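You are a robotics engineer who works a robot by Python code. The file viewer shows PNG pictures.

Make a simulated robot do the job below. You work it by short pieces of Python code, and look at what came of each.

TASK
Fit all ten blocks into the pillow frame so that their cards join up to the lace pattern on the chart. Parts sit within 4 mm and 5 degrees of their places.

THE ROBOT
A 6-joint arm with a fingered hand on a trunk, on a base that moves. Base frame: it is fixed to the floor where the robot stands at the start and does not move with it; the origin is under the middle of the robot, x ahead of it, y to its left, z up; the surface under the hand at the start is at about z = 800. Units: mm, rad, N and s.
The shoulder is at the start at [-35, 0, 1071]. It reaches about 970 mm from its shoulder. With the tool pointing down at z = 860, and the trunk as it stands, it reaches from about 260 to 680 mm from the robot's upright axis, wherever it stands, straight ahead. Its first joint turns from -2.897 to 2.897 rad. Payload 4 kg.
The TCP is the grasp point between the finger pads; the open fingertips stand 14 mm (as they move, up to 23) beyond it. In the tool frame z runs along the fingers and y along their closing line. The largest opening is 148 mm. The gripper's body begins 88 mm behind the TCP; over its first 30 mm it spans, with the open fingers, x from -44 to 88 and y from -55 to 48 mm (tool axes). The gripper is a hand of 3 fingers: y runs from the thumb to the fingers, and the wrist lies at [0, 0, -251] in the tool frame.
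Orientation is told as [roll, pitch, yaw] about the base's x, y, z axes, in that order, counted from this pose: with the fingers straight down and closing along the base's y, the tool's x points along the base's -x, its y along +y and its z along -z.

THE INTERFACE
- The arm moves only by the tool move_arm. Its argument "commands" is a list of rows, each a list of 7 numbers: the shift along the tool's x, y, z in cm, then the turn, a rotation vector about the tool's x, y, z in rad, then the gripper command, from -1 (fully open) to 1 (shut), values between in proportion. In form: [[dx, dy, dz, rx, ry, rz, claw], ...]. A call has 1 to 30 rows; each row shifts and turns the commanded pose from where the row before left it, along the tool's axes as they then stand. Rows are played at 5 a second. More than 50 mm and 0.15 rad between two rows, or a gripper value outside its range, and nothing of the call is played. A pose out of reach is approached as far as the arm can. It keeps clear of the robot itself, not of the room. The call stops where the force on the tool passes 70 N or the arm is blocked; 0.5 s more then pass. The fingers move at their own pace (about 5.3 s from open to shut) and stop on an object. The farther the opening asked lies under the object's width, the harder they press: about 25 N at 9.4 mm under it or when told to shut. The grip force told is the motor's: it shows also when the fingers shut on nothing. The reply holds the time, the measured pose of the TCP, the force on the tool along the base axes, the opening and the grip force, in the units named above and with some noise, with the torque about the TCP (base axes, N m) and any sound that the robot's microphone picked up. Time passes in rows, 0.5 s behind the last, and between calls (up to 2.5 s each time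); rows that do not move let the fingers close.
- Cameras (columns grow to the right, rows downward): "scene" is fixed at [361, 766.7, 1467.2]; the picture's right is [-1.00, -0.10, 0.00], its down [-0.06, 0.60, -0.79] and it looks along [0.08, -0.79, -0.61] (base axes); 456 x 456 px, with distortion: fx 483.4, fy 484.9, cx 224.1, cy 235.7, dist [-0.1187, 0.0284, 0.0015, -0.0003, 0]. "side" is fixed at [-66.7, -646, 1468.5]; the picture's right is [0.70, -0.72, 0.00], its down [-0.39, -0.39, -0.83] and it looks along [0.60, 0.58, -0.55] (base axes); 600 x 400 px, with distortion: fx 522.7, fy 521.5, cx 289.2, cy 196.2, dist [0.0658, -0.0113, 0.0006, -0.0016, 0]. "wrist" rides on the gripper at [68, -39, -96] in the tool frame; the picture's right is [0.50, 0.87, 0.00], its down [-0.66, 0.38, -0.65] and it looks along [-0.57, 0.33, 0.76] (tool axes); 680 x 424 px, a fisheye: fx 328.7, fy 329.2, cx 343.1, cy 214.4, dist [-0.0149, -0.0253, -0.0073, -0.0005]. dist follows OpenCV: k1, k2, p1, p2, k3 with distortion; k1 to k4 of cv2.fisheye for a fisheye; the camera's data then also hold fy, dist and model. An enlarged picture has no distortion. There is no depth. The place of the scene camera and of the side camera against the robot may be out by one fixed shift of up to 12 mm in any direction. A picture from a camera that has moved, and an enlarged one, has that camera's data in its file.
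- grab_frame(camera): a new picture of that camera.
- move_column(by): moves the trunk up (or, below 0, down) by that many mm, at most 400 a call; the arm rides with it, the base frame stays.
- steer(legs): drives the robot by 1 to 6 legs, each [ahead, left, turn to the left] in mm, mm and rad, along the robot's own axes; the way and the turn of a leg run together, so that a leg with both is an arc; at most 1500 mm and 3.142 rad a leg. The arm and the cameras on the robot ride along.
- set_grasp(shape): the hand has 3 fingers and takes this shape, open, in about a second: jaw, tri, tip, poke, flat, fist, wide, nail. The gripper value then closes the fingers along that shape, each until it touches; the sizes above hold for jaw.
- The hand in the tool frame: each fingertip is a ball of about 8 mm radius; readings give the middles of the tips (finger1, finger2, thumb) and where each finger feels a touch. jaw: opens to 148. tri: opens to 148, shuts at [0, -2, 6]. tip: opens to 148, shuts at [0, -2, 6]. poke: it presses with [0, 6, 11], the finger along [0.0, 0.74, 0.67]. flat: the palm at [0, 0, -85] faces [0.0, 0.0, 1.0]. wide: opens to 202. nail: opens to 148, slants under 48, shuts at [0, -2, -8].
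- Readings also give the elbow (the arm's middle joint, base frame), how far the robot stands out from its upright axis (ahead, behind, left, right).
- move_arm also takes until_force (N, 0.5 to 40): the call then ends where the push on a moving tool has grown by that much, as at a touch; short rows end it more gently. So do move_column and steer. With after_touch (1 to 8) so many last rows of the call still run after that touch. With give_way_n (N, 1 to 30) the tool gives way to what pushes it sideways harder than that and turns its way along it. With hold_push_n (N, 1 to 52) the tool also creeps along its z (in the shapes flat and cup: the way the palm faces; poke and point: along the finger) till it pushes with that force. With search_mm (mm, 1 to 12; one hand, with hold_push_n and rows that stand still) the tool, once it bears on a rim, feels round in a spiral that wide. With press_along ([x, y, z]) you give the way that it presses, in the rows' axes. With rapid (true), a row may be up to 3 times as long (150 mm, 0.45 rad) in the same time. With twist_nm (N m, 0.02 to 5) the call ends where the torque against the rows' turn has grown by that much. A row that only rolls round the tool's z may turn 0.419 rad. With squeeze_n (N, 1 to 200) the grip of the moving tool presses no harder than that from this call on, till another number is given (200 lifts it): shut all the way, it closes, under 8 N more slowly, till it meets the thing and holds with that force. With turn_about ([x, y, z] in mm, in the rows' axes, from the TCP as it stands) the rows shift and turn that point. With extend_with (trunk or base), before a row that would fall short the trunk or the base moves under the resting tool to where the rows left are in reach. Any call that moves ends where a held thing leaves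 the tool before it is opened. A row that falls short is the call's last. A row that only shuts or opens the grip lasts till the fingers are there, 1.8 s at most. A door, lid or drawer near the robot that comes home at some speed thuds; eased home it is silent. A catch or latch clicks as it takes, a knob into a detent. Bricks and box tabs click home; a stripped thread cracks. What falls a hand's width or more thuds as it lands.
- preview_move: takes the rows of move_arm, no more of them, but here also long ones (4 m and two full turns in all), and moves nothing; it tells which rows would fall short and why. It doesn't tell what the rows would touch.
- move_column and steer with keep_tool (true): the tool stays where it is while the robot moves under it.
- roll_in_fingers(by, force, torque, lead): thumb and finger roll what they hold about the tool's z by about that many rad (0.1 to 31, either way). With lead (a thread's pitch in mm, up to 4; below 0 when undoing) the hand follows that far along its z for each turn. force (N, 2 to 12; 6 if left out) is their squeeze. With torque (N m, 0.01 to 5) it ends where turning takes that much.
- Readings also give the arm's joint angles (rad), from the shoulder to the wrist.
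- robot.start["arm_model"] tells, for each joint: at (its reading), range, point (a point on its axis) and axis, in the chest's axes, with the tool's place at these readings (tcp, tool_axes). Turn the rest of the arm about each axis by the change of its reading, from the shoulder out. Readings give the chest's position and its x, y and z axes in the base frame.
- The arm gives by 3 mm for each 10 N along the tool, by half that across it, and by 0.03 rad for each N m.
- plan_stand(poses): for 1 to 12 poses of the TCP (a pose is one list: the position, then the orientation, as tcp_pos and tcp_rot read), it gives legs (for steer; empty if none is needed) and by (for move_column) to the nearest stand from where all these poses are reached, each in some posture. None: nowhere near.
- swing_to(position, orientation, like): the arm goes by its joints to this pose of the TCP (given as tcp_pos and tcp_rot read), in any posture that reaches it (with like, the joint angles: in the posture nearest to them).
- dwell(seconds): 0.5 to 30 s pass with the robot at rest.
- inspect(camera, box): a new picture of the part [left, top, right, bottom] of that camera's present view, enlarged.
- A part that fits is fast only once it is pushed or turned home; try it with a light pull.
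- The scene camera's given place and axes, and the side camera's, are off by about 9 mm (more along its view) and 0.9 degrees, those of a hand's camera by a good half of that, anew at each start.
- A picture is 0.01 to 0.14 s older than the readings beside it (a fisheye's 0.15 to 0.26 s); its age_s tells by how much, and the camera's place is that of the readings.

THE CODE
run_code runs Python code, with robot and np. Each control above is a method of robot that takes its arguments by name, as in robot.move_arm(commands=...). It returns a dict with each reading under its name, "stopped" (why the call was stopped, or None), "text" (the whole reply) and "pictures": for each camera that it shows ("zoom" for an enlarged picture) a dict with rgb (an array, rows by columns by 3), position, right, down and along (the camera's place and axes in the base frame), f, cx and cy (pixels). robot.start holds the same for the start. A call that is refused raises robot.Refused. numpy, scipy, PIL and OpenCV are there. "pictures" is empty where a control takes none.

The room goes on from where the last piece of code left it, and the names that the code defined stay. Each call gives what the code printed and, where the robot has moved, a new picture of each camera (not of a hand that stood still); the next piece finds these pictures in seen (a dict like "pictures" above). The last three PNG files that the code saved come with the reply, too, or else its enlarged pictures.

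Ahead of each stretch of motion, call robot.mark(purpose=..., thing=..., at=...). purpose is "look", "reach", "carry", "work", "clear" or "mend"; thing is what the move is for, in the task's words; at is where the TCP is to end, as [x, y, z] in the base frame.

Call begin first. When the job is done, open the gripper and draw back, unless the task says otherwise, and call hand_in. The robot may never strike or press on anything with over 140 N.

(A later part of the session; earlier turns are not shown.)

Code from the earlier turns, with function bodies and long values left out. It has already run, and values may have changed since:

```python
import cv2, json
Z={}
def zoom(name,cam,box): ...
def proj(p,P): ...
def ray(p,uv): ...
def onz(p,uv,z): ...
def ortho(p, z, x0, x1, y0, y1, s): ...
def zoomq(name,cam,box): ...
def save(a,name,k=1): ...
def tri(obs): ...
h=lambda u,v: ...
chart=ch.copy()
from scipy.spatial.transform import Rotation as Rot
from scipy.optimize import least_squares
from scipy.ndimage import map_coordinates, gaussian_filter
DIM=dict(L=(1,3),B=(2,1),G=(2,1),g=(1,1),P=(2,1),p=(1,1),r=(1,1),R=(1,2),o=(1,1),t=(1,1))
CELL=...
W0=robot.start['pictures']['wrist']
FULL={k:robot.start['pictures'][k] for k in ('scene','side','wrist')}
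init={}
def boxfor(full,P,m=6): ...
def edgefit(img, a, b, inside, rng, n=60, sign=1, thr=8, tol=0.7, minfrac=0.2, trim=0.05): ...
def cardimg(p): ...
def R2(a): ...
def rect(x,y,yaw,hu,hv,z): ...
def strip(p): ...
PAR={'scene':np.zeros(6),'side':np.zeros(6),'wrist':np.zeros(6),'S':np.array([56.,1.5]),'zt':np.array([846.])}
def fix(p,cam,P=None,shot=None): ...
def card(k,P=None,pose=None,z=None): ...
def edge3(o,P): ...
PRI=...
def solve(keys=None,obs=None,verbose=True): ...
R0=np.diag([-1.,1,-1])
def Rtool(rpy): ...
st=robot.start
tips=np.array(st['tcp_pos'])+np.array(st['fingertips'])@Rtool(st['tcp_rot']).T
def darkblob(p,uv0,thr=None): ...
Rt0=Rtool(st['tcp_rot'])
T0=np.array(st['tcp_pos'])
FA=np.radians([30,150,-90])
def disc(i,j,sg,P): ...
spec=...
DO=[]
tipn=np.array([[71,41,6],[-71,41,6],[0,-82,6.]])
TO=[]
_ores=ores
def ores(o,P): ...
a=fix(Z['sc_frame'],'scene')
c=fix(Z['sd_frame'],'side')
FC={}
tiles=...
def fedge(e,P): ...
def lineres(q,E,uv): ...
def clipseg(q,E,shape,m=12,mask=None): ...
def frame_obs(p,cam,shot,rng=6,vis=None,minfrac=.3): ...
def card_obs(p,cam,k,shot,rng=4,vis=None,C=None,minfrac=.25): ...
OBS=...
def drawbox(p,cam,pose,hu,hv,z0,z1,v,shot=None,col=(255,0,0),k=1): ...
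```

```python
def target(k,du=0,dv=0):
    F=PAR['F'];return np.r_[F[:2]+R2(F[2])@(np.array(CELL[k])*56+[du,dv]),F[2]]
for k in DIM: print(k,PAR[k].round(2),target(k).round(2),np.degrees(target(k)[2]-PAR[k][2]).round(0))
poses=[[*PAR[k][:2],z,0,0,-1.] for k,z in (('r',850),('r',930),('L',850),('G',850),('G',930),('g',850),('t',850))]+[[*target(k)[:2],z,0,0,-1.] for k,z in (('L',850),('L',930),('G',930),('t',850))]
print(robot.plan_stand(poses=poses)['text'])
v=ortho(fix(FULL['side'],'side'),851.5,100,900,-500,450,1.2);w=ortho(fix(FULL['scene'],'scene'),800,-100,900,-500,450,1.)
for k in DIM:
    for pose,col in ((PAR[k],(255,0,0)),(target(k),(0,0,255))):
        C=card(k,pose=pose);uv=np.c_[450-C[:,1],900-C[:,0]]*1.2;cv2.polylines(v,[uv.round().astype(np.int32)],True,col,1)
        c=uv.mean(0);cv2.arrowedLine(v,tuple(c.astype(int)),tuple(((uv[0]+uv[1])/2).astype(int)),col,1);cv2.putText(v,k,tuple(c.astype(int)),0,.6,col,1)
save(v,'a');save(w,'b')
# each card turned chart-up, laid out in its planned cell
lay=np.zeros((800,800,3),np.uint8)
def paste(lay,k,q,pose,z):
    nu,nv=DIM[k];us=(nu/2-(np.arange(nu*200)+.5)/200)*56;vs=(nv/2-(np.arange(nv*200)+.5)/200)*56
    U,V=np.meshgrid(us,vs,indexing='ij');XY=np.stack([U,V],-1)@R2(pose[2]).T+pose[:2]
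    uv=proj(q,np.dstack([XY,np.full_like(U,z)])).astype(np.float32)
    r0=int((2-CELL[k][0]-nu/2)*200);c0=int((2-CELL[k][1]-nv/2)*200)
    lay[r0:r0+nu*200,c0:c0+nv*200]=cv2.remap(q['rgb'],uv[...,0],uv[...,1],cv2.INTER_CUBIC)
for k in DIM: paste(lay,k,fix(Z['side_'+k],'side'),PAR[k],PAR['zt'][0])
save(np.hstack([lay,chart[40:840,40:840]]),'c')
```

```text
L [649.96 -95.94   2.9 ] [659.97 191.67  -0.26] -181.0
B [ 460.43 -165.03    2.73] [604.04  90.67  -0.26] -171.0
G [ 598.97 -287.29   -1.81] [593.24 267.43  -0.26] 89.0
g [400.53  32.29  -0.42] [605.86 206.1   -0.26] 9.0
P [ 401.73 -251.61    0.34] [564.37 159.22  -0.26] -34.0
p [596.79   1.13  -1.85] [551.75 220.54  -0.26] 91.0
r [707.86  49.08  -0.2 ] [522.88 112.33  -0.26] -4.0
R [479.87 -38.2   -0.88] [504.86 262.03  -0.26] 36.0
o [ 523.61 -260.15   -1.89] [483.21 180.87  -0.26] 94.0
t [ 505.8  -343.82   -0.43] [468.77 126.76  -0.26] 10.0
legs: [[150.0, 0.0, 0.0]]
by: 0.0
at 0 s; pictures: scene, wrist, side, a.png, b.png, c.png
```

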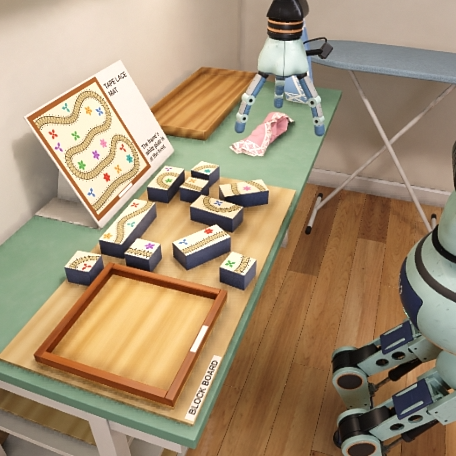

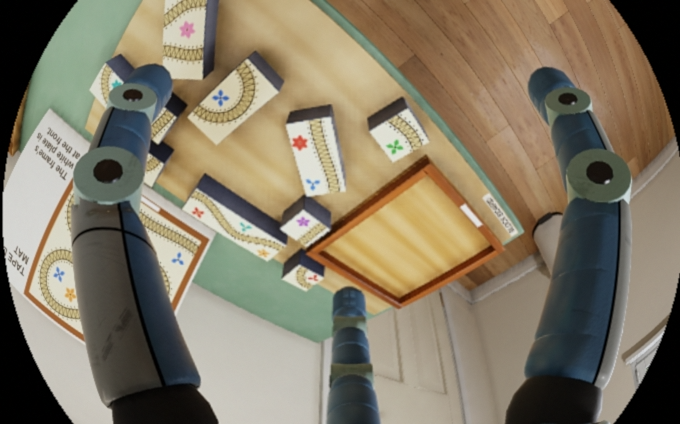

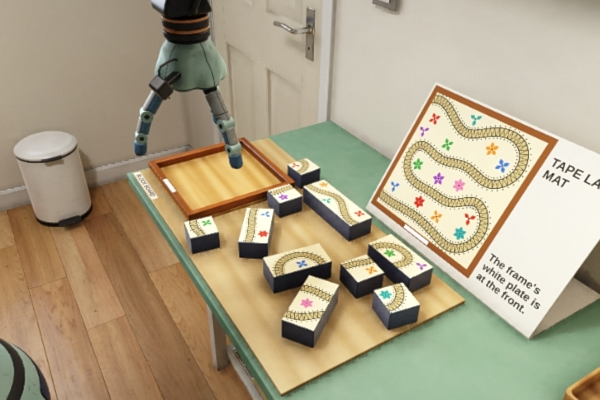

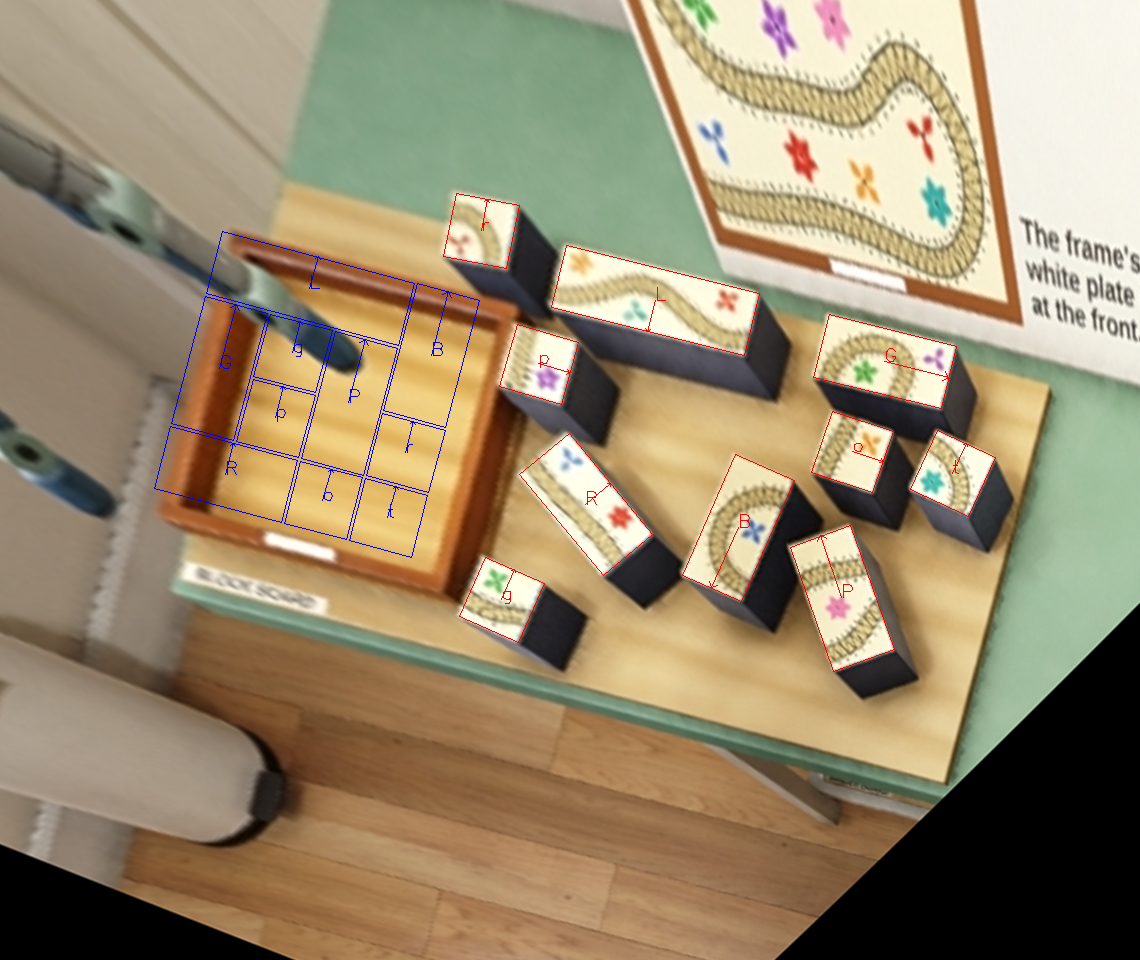

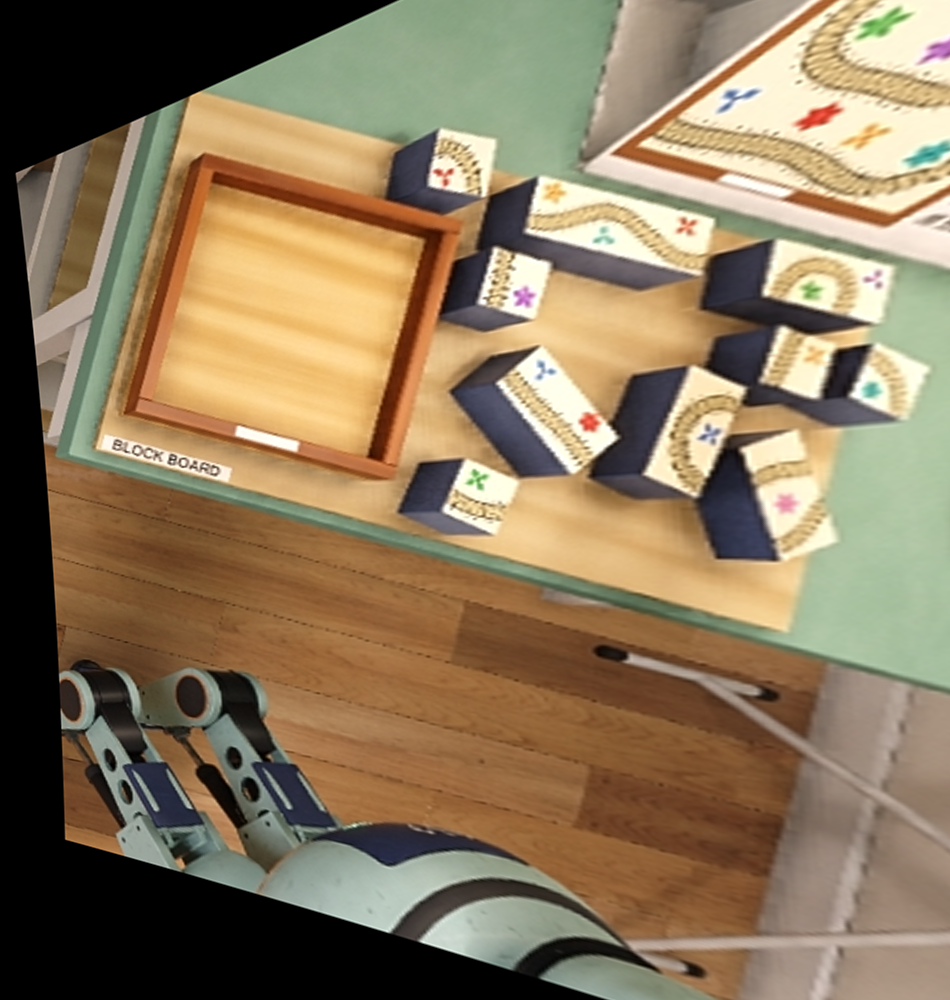

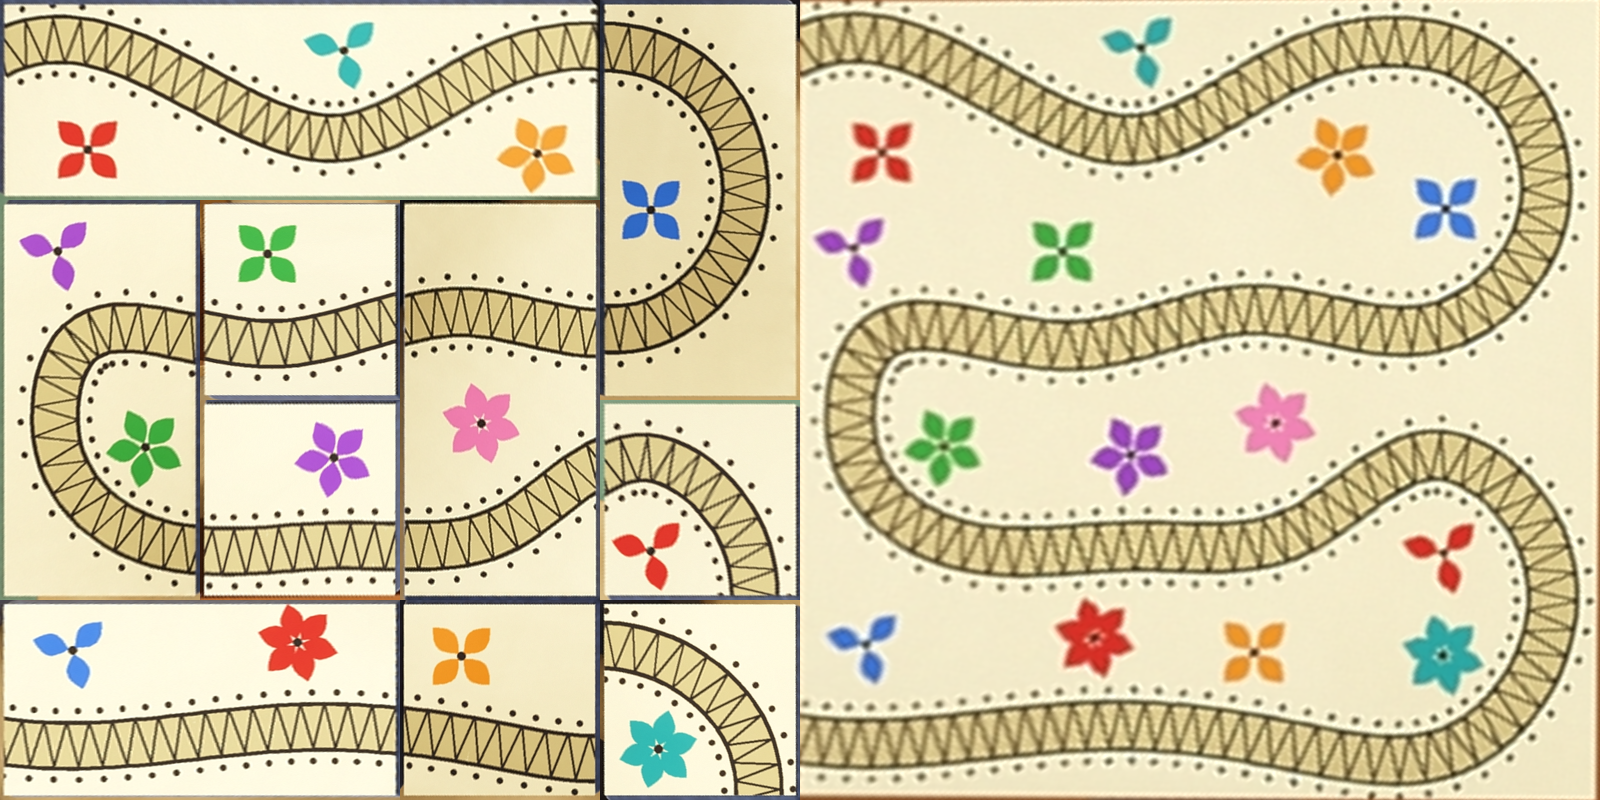

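```python
PAR['t'][2]+=np.pi/2
for o in OBS:
    if o.get('obj')=='t': o['e']=(o['e']+1)%4
AM=robot.start['arm_model'];q0=np.array(AM['at']);RG=np.array(AM['range']);PT=np.array(AM['point']);AX=np.array(AM['axis'])
def fk(q,cp,ca):
    R=np.eye(3);t=np.zeros(3)
    for i in range(7):
        Ri=cv2.Rodrigues(AX[i]*(q[i]-q0[i]))[0];t=t+R@(PT[i]-Ri@PT[i]);R=R@Ri
    C=np.array(ca).T
    return cp+C@(R@AM['tcp']+t),C@R@np.array(AM['tool_axes']).T
cp0=np.array(st['chest position']);ca0=np.array(st['chest axes'])
print(fk(q0,cp0,ca0))
def ik(pos,yaw,cp,ca=ca0):
    Rd=Rtool([0,0,yaw]);J=[0,1,3,4,5,6]
    def f(x):
        q=q0.copy();q[J]=x;p,R=fk(q,cp,ca);return np.r_[p-pos,200*Rot.from_matrix(R@Rd.T).as_rotvec()]
    x=q0[J].copy();az=np.arctan2(pos[1]-cp[1],pos[0]-cp[0]-30);x[0]=-az;x[5]=-1.585-(yaw-az)
    s=least_squares(f,x);return s.x.round(2),np.abs(s.fun).max().round(1)
for sh in (0,70,100):
    print('shift',sh)
    for n,xy in [(k,PAR[k][:2]) for k in 'rLGgPt']+[('T'+k,target(k)[:2]) for k in 'LGRt']:
        print(n,[ik(np.r_[xy,z],-1.5,cp0+[sh,0,0]) for z in (845,930)])
a=fix(Z['chart_side'],'side');b=fix(Z['chart_scene'],'scene')
print(tri([(a,(291,14)),(b,(37,160))]),tri([(a,(160,250)),(b,(237,438))]),tri([(a,(516,123)),(b,(219,62))]),tri([(a,(353,383)),(b,(361,287))]))
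```

```text
(array([ 335.97195,  -84.3    , 1106.56045]), array([[-0.9999744 ,  0.00009855,  0.0001971 ],
       [ 0.0001    ,  1.        ,  0.        ],
       [-0.0001971 , -0.00001695, -0.9999744 ]]))
shift 0
r [(array([-0.07,  1.27,  0.21, -0.01,  1.45, -0.  ]), np.float64(9.9)), (array([-0.07,  1.15,  0.21, -0.01,  1.54, -0.  ]), np.float64(13.6))]
L [(array([ 0.14,  0.98,  0.81,  0.03,  1.18, -0.22]), np.float64(0.0)), (array([ 0.14,  0.89,  0.73,  0.02,  1.35, -0.22]), np.float64(0.0))]
G [(array([ 0.43,  1.01,  0.77,  0.08,  1.21, -0.53]), np.float64(0.0)), (array([ 0.44,  0.93,  0.68,  0.07,  1.37, -0.52]), np.float64(0.0))]
g [(array([-0.08,  0.37,  2.06, -0.03,  0.54,  0.03]), np.float64(0.0)), (array([-0.08,  0.2 ,  2.01, -0.02,  0.76,  0.02]), np.float64(0.0))]
P [(array([ 0.53,  0.51,  1.81,  0.14,  0.67, -0.71]), np.float64(0.0)), (array([ 0.55,  0.37,  1.77,  0.12,  0.86, -0.69]), np.float64(0.0))]
t [(array([ 0.58,  0.82,  1.18,  0.11,  1.  , -0.7 ]), np.float64(0.0)), (array([ 0.59,  0.72,  1.13,  0.1 ,  1.16, -0.69]), np.float64(0.0))]
TL [(array([-0.28,  1.18,  0.4 , -0.05,  1.4 ,  0.21]), np.float64(0.0)), (array([-0.28,  1.15,  0.21, -0.05,  1.6 ,  0.2 ]), np.float64(2.2))]
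TG [(array([-0.41,  0.95,  0.89, -0.07,  1.15,  0.37]), np.float64(0.0)), (array([-0.42,  0.86,  0.82, -0.07,  1.31,  0.36]), np.float64(0.0))]
TR [(array([-0.46,  0.71,  1.4 , -0.1 ,  0.88,  0.45]), np.float64(0.0)), (array([-0.47,  0.59,  1.35, -0.09,  1.05,  0.44]), np.float64(0.0))]
Tt [(array([-0.25,  0.52,  1.75, -0.07,  0.7 ,  0.23]), np.float64(0.0)), (array([-0.26,  0.38,  1.71, -0.06,  0.88,  0.22]), np.float64(0.0))]
shift 70
r [(array([-0.08,  0.91,  0.96, -0.01,  1.11,  0.01]), np.float64(0.0)), (array([-0.08,  0.81,  0.89, -0.01,  1.27,  0.01]), np.float64(0.0))]
L [(array([ 0.16,  0.75,  1.29,  0.03,  0.94, -0.25]), np.float64(0.0)), (array([ 0.16,  0.64,  1.23,  0.03,  1.1 , -0.24]), np.float64(0.0))]
G [(array([ 0.48,  0.79,  1.23,  0.09,  0.97, -0.6 ]), np.float64(0.0)), (array([ 0.49,  0.69,  1.18,  0.09,  1.13, -0.59]), np.float64(0.0))]
g [(array([-0.09,  0.26,  2.29, -0.04,  0.42,  0.05]), np.float64(0.0)), (array([-0.1 ,  0.06,  2.24, -0.03,  0.67,  0.04]), np.float64(0.0))]
P [(array([ 0.61,  0.41,  2.03,  0.18,  0.56, -0.83]), np.float64(0.0)), (array([ 0.63,  0.25,  1.99,  0.14,  0.77, -0.8 ]), np.float64(0.0))]
t [(array([ 0.64,  0.68,  1.48,  0.14,  0.84, -0.8 ]), np.float64(0.0)), (array([ 0.66,  0.56,  1.44,  0.12,  1.01, -0.79]), np.float64(0.0))]
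TL [(array([-0.3 ,  0.84,  1.1 , -0.06,  1.04,  0.26]), np.float64(0.0)), (array([-0.31,  0.74,  1.04, -0.06,  1.2 ,  0.26]), np.float64(0.0))]
TG [(array([-0.46,  0.75,  1.3 , -0.09,  0.93,  0.44]), np.float64(0.0)), (array([-0.47,  0.64,  1.25, -0.09,  1.1 ,  0.43]), np.float64(0.0))]
TR [(array([-0.52,  0.58,  1.68, -0.13,  0.74,  0.54]), np.float64(0.0)), (array([-0.53,  0.44,  1.63, -0.11,  0.92,  0.52]), np.float64(0.0))]
Tt [(array([-0.29,  0.4 ,  2.01, -0.09,  0.57,  0.29]), np.float64(0.0)), (array([-0.3 ,  0.24,  1.96, -0.07,  0.78,  0.28]), np.float64(0.0))]
shift 100
r [(array([-0.08,  0.81,  1.16, -0.02,  1.01,  0.02]), np.float64(0.0)), (array([-0.08,  0.7 ,  1.1 , -0.01,  1.17,  0.01]), np.float64(0.0))]
L [(array([ 0.17,  0.67,  1.44,  0.04,  0.86, -0.26]), np.float64(0.0)), (array([ 0.17,  0.56,  1.39,  0.03,  1.03, -0.26]), np.float64(0.0))]
G [(array([ 0.5 ,  0.73,  1.37,  0.1 ,  0.9 , -0.63]), np.float64(0.0)), (array([ 0.51,  0.61,  1.32,  0.1 ,  1.06, -0.63]), np.float64(0.0))]
g [(array([-0.1 ,  0.21,  2.39, -0.05,  0.37,  0.07]), np.float64(0.0)), (array([-0.1 , -0.01,  2.33, -0.03,  0.65,  0.06]), np.float64(0.0))]
P [(array([ 0.65,  0.38,  2.12,  0.21,  0.52, -0.9 ]), np.float64(0.0)), (array([ 0.68,  0.2 ,  2.07,  0.16,  0.74, -0.86]), np.float64(0.0))]
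t [(array([ 0.67,  0.63,  1.59,  0.15,  0.79, -0.84]), np.float64(0.0)), (array([ 0.69,  0.51,  1.55,  0.13,  0.96, -0.83]), np.float64(0.0))]
TL [(array([-0.32,  0.76,  1.27, -0.07,  0.95,  0.28]), np.float64(0.0)), (array([-0.33,  0.65,  1.22, -0.06,  1.11,  0.28]), np.float64(0.0))]
TG [(array([-0.48,  0.69,  1.44, -0.1 ,  0.86,  0.47]), np.float64(0.0)), (array([-0.49,  0.57,  1.39, -0.09,  1.03,  0.46]), np.float64(0.0))]
TR [(array([-0.55,  0.53,  1.78, -0.14,  0.69,  0.58]), np.float64(0.0)), (array([-0.56,  0.39,  1.74, -0.12,  0.88,  0.56]), np.float64(0.0))]
Tt [(array([-0.31,  0.36,  2.11, -0.11,  0.52,  0.33]), np.float64(0.0)), (array([-0.32,  0.18,  2.06, -0.08,  0.74,  0.31]), np.float64(0.0))]
(array([ 869.6008571 , -157.18178814, 1064.96559962]), [0.1, 0.1]) (array([ 726.15465624, -119.1941884 ,  809.24157242]), [0.8, 0.8]) (array([ 793.94982058, -426.74688011, 1061.06593471]), [0.1, 0.1]) (array([ 661.5364403 , -394.05779336,  823.2094543 ]), [0.5, 0.5])
at 0 s; pictures: none, as the robot has not moved
```

```python
LAST={}
def show(r):
    LAST['r']=r
    print(' | '.join(l for l in r['text'].split('\n') if not l.startswith(('elbow','trunk','stands','chest axes'))))
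    return r
def cur():
    r=LAST['r'];return np.array(r['tcp_pos'],float),Rtool(r['tcp_rot'])
def claw(op): return float(np.clip(1-2*op/148,-1,1))
def mkrows(p,R,seq):
    rows=[]
    for P_,R_,c in seq:
        rows.append([*(R.T@(P_-p)/10),*Rot.from_matrix(R.T@R_).as_rotvec(),c]);p,R=P_,R_
    return [[float(x) for x in r] for r in rows]
def wrap(a): return (a+np.pi)%(2*np.pi)-np.pi
def curyaw():
    r=LAST['r'];q=r['joint angles'];est=-1.585-q[6]-q[0];return est+wrap(r['tcp_rot'][2]-est)
def path(pts,yaw1,op0,op1,rp1=(0,0),ywin=(0,1),cwin=(0,.8),rad=35,vmax=42,acc=14,start=None):
    # rounded polyline from the present pose, eased; yaw and fingers change on the way (windows as fractions of length)
    p0,Rs=start or cur();yaw0_=curyaw();e0=Rot.from_matrix(Rs@R0).as_euler('xyz');yaw0_+=wrap(e0[2]-yaw0_)
    W=[p0]+[np.array(x,float) for x in pts];C=[W[0]]
    for i in range(1,len(W)-1):
        a,b,c=W[i-1:i+2];la,lc=np.linalg.norm(a-b),np.linalg.norm(c-b)
        A=b+(a-b)/la*min(rad,la*(.9 if i==1 else .5));B=b+(c-b)/lc*min(rad*1.5 if i==1 else rad,lc*(.9 if i==len(W)-2 else .5))
        C+=[(1-t)**2*A+2*t*(1-t)*b+t*t*B for t in np.linspace(0,1,15)]
    C=np.array(C+[W[-1]]);s=np.r_[0,np.cumsum(np.linalg.norm(np.diff(C,axis=0),axis=1)+1e-9)];L=s[-1]
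    u=np.linspace(0,1,600);lin=lambda w:np.clip((u-w[0])/(w[1]-w[0]),0,1)
    yf=gaussian_filter(lin(ywin),10,mode='nearest');yf=(yf-yf[0])/(yf[-1]-yf[0]);yw=yaw0_+(yaw1-yaw0_)*yf
    v=np.minimum(vmax,.14/(np.abs(np.gradient(yw,u*L))+1e-9));v=np.minimum(v,np.sqrt(2*acc*(np.minimum(u,1-u)*L+.2)))
    T=np.r_[0,np.cumsum(np.diff(u*L)/(.5*(v[1:]+v[:-1])))];n=int(np.ceil(T[-1]));us=np.interp(np.arange(1,n+1)/n*T[-1],T,u)
    seq=[(np.array([np.interp(x*L,s,C[:,j]) for j in range(3)]),Rtool([*(e0[:2]*(1-x)+np.array(rp1)*x),np.interp(x,u,yw)]),claw(op0+(op1-op0)*np.interp(x,u,lin(cwin)))) for x in us]
    return mkrows(p0,Rs,seq)
def play(rows,**kw):
    assert len(rows)<=30,len(rows)
    return show(robot.move_arm(commands=rows,**kw))
def tcp_for(xy,psi,off): return np.array(xy)-(Rtool([0,0,psi])@[off[0],off[1],0])[:2]
psi=PAR['B'][2]-np.pi;g=np.r_[tcp_for(PAR['B'][:2],psi,(0,-11.8)),900]
robot.mark(purpose='reach',thing='block with the blue flower',at=[float(g[0]),float(g[1]),850.])
show(robot.steer(legs=[[80,0,0]]))
rows=path([g+[0,0,50],g],psi,148,100);print(len(rows),g)
r=play(rows)
```

```text
t: 1.6 | tcp_pos: [414.3, -84.2, 1107.3] | tcp_rot: [0.001, 0.0, -0.001] | force: [-0.2, 0.3, -0.6] | moment: [-0.03, -0.04, 0.03] | finger_gap: 148.0 | grasp_force: 0.1 | shape: jaw | fingertips: [[71.8, 40.8, 6.1], [-71.4, 41.7, 5.7], [0.0, -81.8, 5.7]] | joint angles: [0.258, -0.152, 0.0, 1.922, 0.047, 1.208, -1.843] | robot x, y, heading: [80.7, -1.8, -0.002] | chest position: [14.2, 0.9, 1075.5]
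9 [ 465.13361976 -154.20375776  900.        ]
t: 3.8 | tcp_pos: [466.5, -154.2, 898.7] | tcp_rot: [-0.001, 0.006, -0.41] | force: [-0.1, -0.9, -0.2] | moment: [0.04, 0.0, 0.01] | finger_gap: 97.2 | grasp_force: 0.1 | shape: jaw | fingertips: [[50.7, 29.1, 5.9], [-49.3, 29.7, 6.6], [0.2, -58.3, 5.9]] | joint angles: [0.367, 0.297, 0.0, 1.99, 0.094, 0.705, -1.595] | joints allow a turn about the tool's z of: [4.538, -1.396] | robot x, y, heading: [81.0, -1.8, -0.002] | chest position: [15.5, -0.5, 1076.3]
at 4 s; pictures: scene, wrist, side
```

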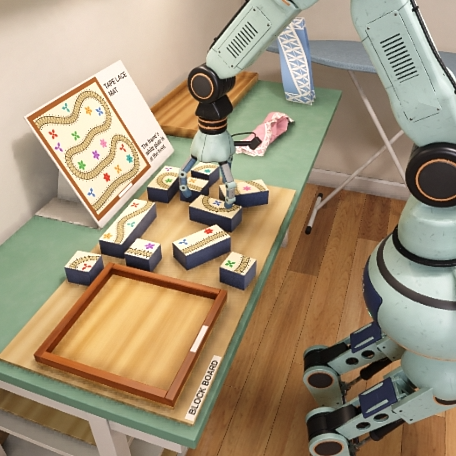

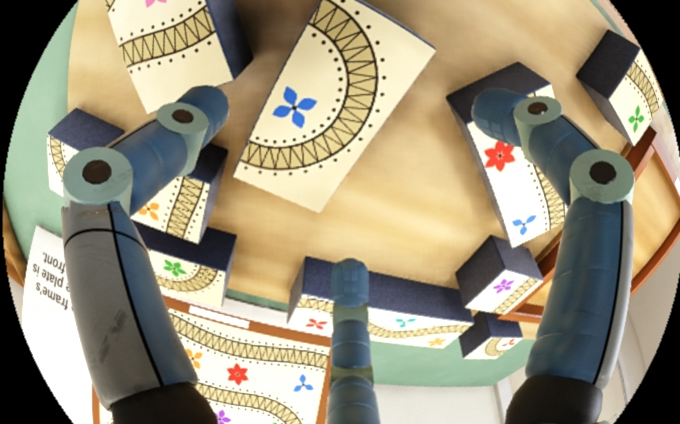

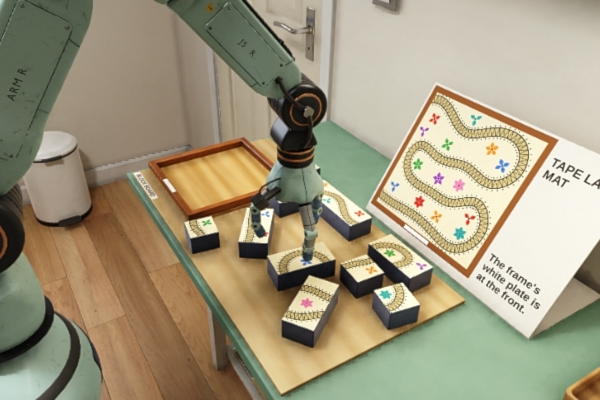

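```python
SH=[0];FW={}
def newshot():
    SH[0]+=1;s=SH[0];PAR['shot',s]=np.zeros(6);PRI['shot',s]=np.array([.4,.4,.4,.0015,.0015,.0015])
    FW[s]=robot.grab_frame(camera='wrist')['pictures']['wrist'];return s
PAR['shot',0]=np.zeros(6);PRI['shot',0]=np.array([.4,.4,.4,.0015,.0015,.0015])
def wz(s,X,m=14):
    q=fix(FW[s],'wrist',None,s);return zoomq('w','wrist',boxfor(q,X,m))
def tile(L,name,n=3,sz=450):
    L=[cv2.resize(x,(sz,int(sz*x.shape[0]/x.shape[1])),interpolation=cv2.INTER_AREA) for x in L];L=[np.pad(x,((0,sz-x.shape[0]),(0,0),(0,0))) for x in L]
    n=min(n,len(L))
    while len(L)%n: L.append(L[0]*0)
    save(np.vstack([np.hstack(L[i:i+n]) for i in range(0,len(L),n)]),name)
s=newshot();pics={k:wz(s,card(k)) for k in 'BRLpPG'}
for rng in (12,4):
    OBS=[o for o in OBS if o['shot']!=s];V=[]
    for k,p in pics.items():
        v=p['rgb'].copy();OBS+=card_obs(p,'wrist',k,s,rng,v);V.append(v)
    solve(verbose=rng==4)
tile(V,'a')
```

```text
n 182 median 0.32 >4: [('wrist', 'B', 2, 1, 17.1), ('wrist', 'G', 3, 1, 26.0)]
n 181 median 0.31 >4: []
scene [-11.6014   0.7012   2.9037   0.0099   0.0154   0.0123] +- [1.362 0.555 1.696 0.    0.001 0.001]
side [ 6.7488  5.6793  1.1317 -0.0045  0.0041 -0.004 ] +- [1.235 0.383 1.425 0.    0.001 0.001]
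wrist [-2.8578  5.3498  6.0876 -0.0121  0.0039  0.0015] +- [0.229 0.332 0.394 0.001 0.001 0.002]
S [56.6187  2.5137] +- [0.11  0.051]
zt [849.033] +- [0.557]
L [653.2009 -95.7173   2.8988] +- [0.633 0.593 0.002]
B [ 461.7818 -165.6446    2.7325] +- [0.366 0.335 0.002]
G [ 601.7976 -289.0349   -1.8133] +- [0.695 0.614 0.002]
g [401.144   33.6253  -0.416 ] +- [0.243 0.332 0.002]
P [ 402.5513 -253.1852    0.3394] +- [0.412 0.389 0.002]
p [599.4289   2.2898  -1.8467] +- [0.525 0.548 0.002]
r [711.6055  50.8097  -0.1945] +- [0.729 0.754 0.002]
R [481.3427 -37.512   -0.8798] +- [0.325 0.352 0.002]
o [ 525.6659 -261.6856   -1.8932] +- [0.557 0.498 0.002]
t [ 507.7195 -346.2167    1.1401] +- [0.643 0.591 0.002]
J [ 66.6757 -47.8776   9.3397  78.3424 -15.8688   8.4976] +- [0.197 0.379 0.389 0.222 0.396 0.414]
F [573.858  189.2945  -0.2601] +- [0.596 0.722 0.002]
Fd [127.4188 113.5664 834.7453 817.0949   1.3399] +- [0.245 0.231 0.587 0.616 0.168]
('shot', 0) [0.2676 0.1494 0.0158 0.0007 0.0002 0.0019] +- [0.264 0.279 0.273 0.001 0.001 0.001]
('shot', 1) [-0.4494  0.0415  0.0444 -0.0006  0.     -0.0018] +- [0.285 0.298 0.334 0.001 0.001 0.001]
at 4 s; pictures: a.png
```

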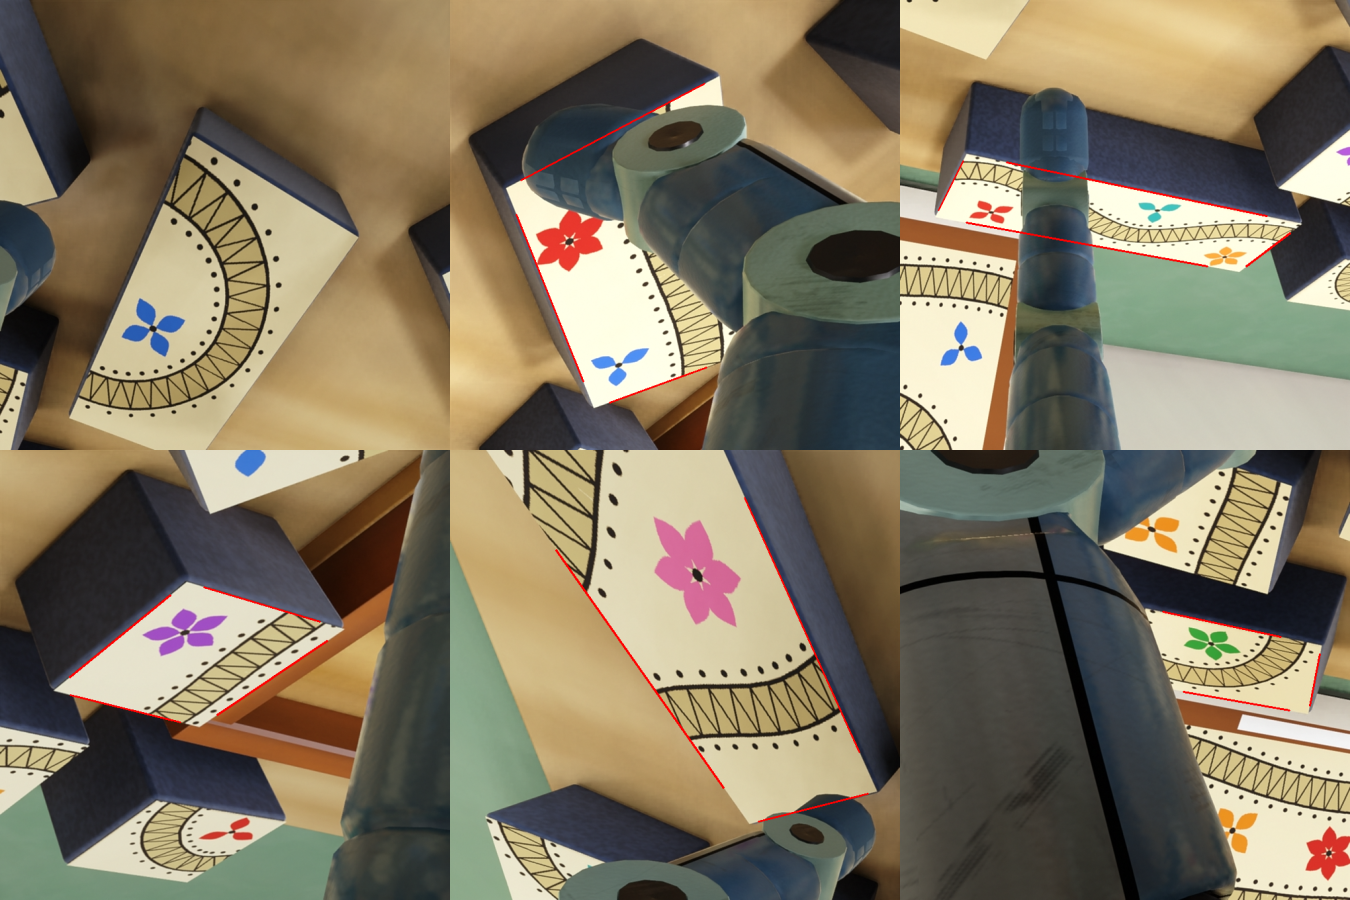

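```python
p=pics['B'];v=p['rgb'].copy();S_,g_=PAR['S']
drawbox(p,'wrist',PAR['B'],S_-g_/2,S_/2-g_/2,PAR['zt'][0]-38.5,PAR['zt'][0],v,shot=s);save(v,'a',1.5)
print(strip(p));print(cardimg(p)[500,380:480:4].round())
print([(o['e'],o['q'],ores(o,PAR)) for o in card_obs(p,'wrist','B',s,15)])
```

```text
{'position': array([ 388.9, -162.6,  994.8]), 'right': array([-0.1158,  0.9933,  0.0024]), 'down': array([0.7545, 0.0864, 0.6505]), 'along': array([ 0.646 ,  0.0771, -0.7595]), 'f': 744.2, 'cx': 363.3, 'cy': 635.8, 'age_s': 0.224}
[121. 119. 119.  24. 128. 176. 142.  25. 137. 176. 177. 177. 176. 176. 176. 139. 116. 116. 116. 119. 122. 123. 126. 129. 130.]
[(2, np.float64(0.26666666666666666), array([27.24892164,  2.17940591]))]
at 4 s; pictures: a.png
```

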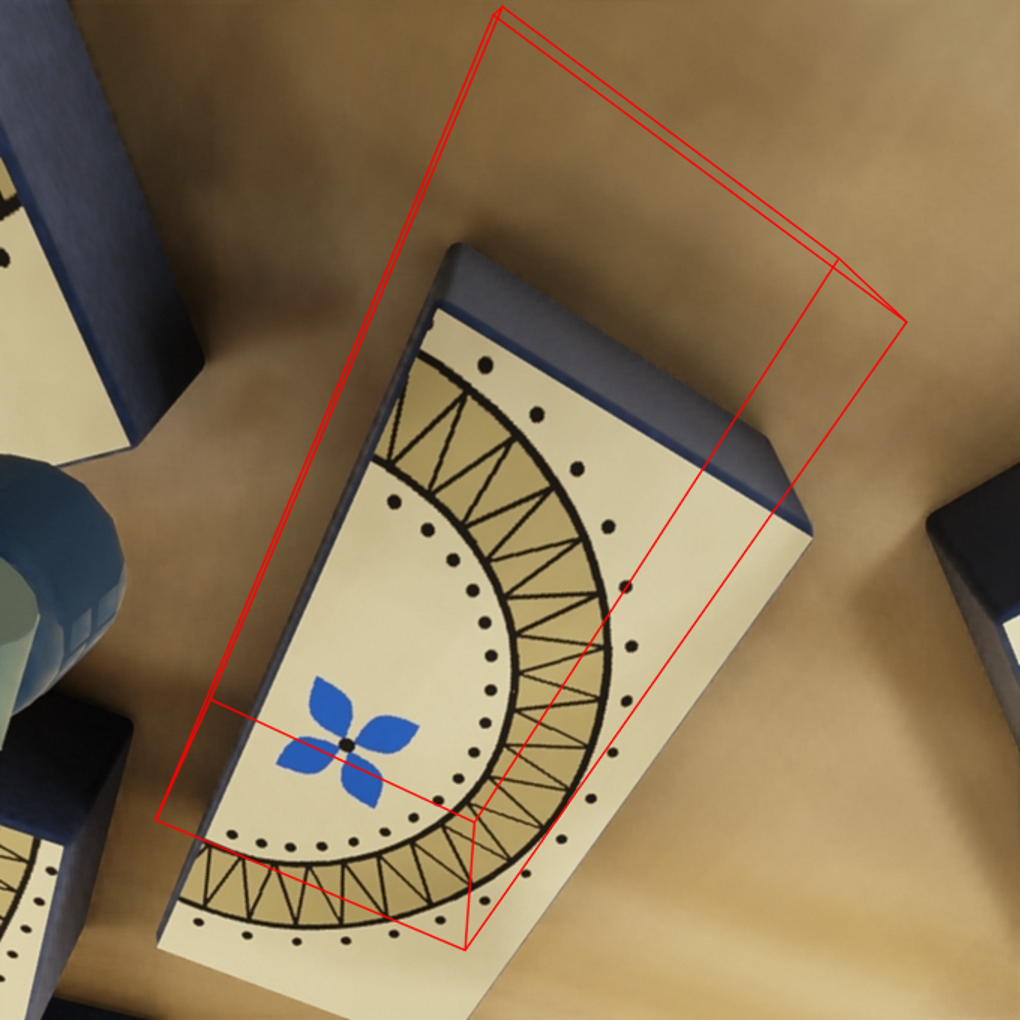

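```python
def overview(cam,keys,name,box,k=2):
    p=zoomq('ov',cam,box);v=cv2.resize(p['rgb'],None,fx=k,fy=k,interpolation=cv2.INTER_CUBIC);q=fix(p,cam)
    for b in keys:
        uv=(proj(q,card(b))+.5)*k-.5;cv2.polylines(v,[(uv*16).round().astype(np.int32)],True,(255,0,0),1,cv2.LINE_AA,4)
    uv=(proj(q,rect(*PAR['F'],PAR['Fd'][0],PAR['Fd'][0],PAR['Fd'][2]))+.5)*k-.5;cv2.polylines(v,[(uv*16).round().astype(np.int32)],True,(0,0,255),1,cv2.LINE_AA,4)
    save(v,name)
overview('side',DIM,'a',[170,140,450,360]);overview('scene',DIM,'b',[55,120,285,350])
```

```text
at 4 s; pictures: a.png, b.png
```

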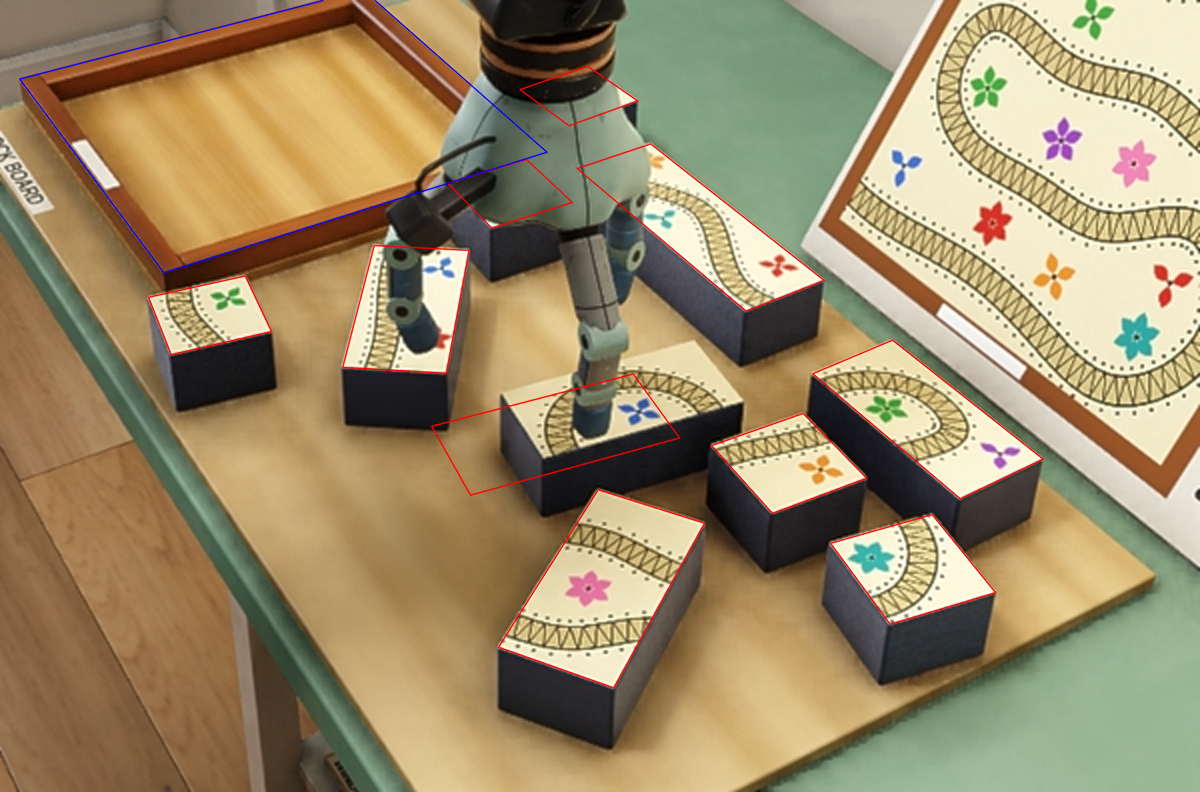

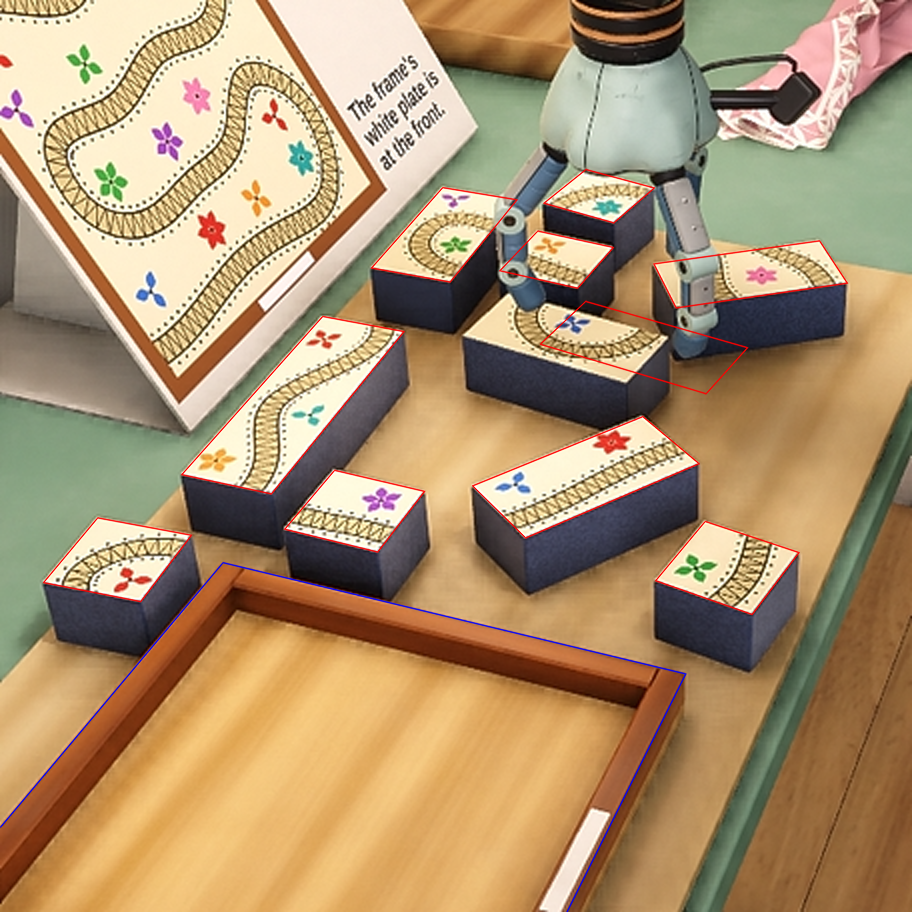

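```python
PAR['dz']=np.array([6.]);PRI['dz']=np.array([100.])
def card(k,P=None,pose=None,z=None):
    P=P or PAR;S,g=P['S'];x,y,a=P[k] if pose is None else pose
    return rect(x,y,a,(DIM[k[0]][0]*S-g)/2,(DIM[k[0]][1]*S-g)/2,(P['zt'][0]+(P['dz'][0] if k[1:2]=='f' else 0)) if z is None else z)
def retire(k):
    i=0
    while k+str(i) in PAR: i+=1
    PAR[k+str(i)]=PAR[k].copy()
    for o in OBS:
        if o.get('obj')==k: o['obj']=k+str(i)
retire('B')
C=onz(fix(pics['B'],'wrist',None,1),np.array([(439,309),(813,538),(158,947)])/1.5,PAR['zt'][0]);print(C)
PAR['B']=np.r_[(C[1]+C[2])[:2]/2,np.arctan2(*(C[0]-C[2])[1::-1])];print(PAR['B'])
V=[]
for cam in ('wrist','scene','side'):
    p=wz(1,card('B')) if cam=='wrist' else zoomq('x',cam,boxfor(fix(FULL[cam],cam),card('B')))
    v=p['rgb'].copy();OBS+=card_obs(p,cam,'B',1,6,v);V.append(v);print(p['position'])
solve();tile(V,'a')
```

```text
[[ 426.65902995 -172.35584369  849.03301988]
 [ 447.4254664  -122.62799888  849.03301988]
 [ 528.54951892 -214.96047025  849.03301988]]
[ 487.98749266 -168.79423456    2.74554566]
[ 388.9 -162.6  994.8]
[ 361.   766.7 1467.2]
[ -66.7 -646.  1468.5]
n 186 median 0.31 >4: [('side', 'B', 3, 1, 11.7)]
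scene [-11.6511   0.7391   2.8023   0.0099   0.0154   0.0123] +- [1.362 0.553 1.691 0.    0.001 0.001]
side [ 6.7639  5.6978  1.0213 -0.0045  0.0041 -0.004 ] +- [1.235 0.383 1.418 0.    0.001 0.001]
wrist [-2.8513  5.3599  6.0763 -0.012   0.0039  0.0016] +- [0.228 0.332 0.394 0.001 0.001 0.002]
S [56.6254  2.5173] +- [0.11 0.05]
zt [849.0048] +- [0.556]
L [653.2348 -95.7313   2.8988] +- [0.631 0.592 0.002]
B [ 488.0091 -169.0169    2.7454] +- [0.406 0.365 0.002]
G [ 601.821  -289.0755   -1.8134] +- [0.693 0.612 0.002]
g [401.154   33.6384  -0.4161] +- [0.243 0.332 0.002]
P [ 402.55   -253.2136    0.3394] +- [0.412 0.386 0.002]
p [599.4606   2.2917  -1.8468] +- [0.523 0.548 0.002]
r [711.6515  50.8122  -0.1945] +- [0.727 0.754 0.002]
R [481.3613 -37.5076  -0.8798] +- [0.324 0.352 0.002]
o [ 525.6773 -261.7213   -1.8933] +- [0.556 0.496 0.002]
t [ 507.7253 -346.263     1.14  ] +- [0.643 0.588 0.002]
J [ 66.6812 -47.8814   9.3331  78.3498 -15.8683   8.4921] +- [0.197 0.379 0.389 0.222 0.396 0.414]
F [573.8932 189.3203  -0.2601] +- [0.595 0.721 0.002]
Fd [127.4342 113.5794 834.716  817.0638   1.3418] +- [0.244 0.23  0.585 0.614 0.168]
('shot', 0) [0.2631 0.1442 0.0159 0.0008 0.0001 0.002 ] +- [0.264 0.279 0.273 0.001 0.001 0.001]
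('shot', 1) [-0.4449  0.0461  0.0488 -0.0006  0.0001 -0.0019] +- [0.285 0.298 0.334 0.001 0.001 0.001]
dz [0.] +- [99.504]
B0 [ 461.7912 -165.6594    2.7324] +- [0.366 0.334 0.002]
at 4 s; pictures: a.png
```

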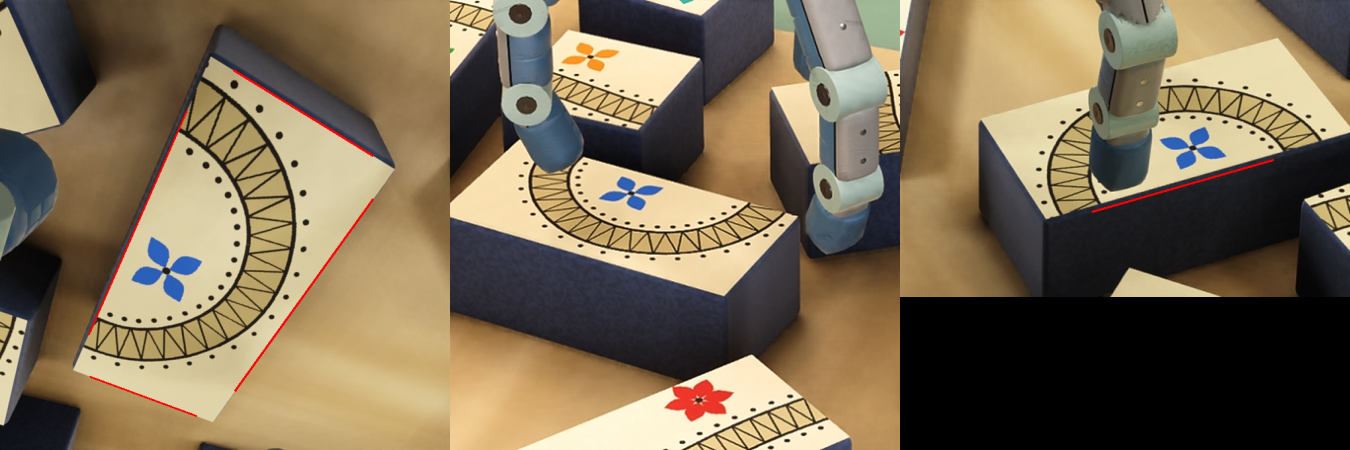

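```python
OBS=[o for o in OBS if o.get('obj')!='B']
show(robot.dwell(seconds=1))
overview('side',DIM,'a',[170,140,450,360]);overview('scene',DIM,'b',[150,150,280,280])
```

```text
t: 5.2 | tcp_pos: [466.6, -154.2, 898.9] | tcp_rot: [0.001, 0.005, -0.409] | force: [0.7, 0.5, -0.3] | mean force: [0.41, -0.1, -0.17] | moment: [0.01, -0.02, 0.01] | finger_gap: 98.8 | grasp_force: 0.1 | shape: jaw | fingertips: [[50.9, 28.5, 6.6], [-50.2, 29.7, 4.9], [0.2, -58.3, 5.9]] | joint angles: [0.367, 0.295, 0.0, 1.99, 0.094, 0.705, -1.595] | robot x, y, heading: [81.0, -1.8, -0.002] | chest position: [15.5, -0.5, 1076.3]
at 5 s; pictures: scene, wrist, side, a.png, b.png
```

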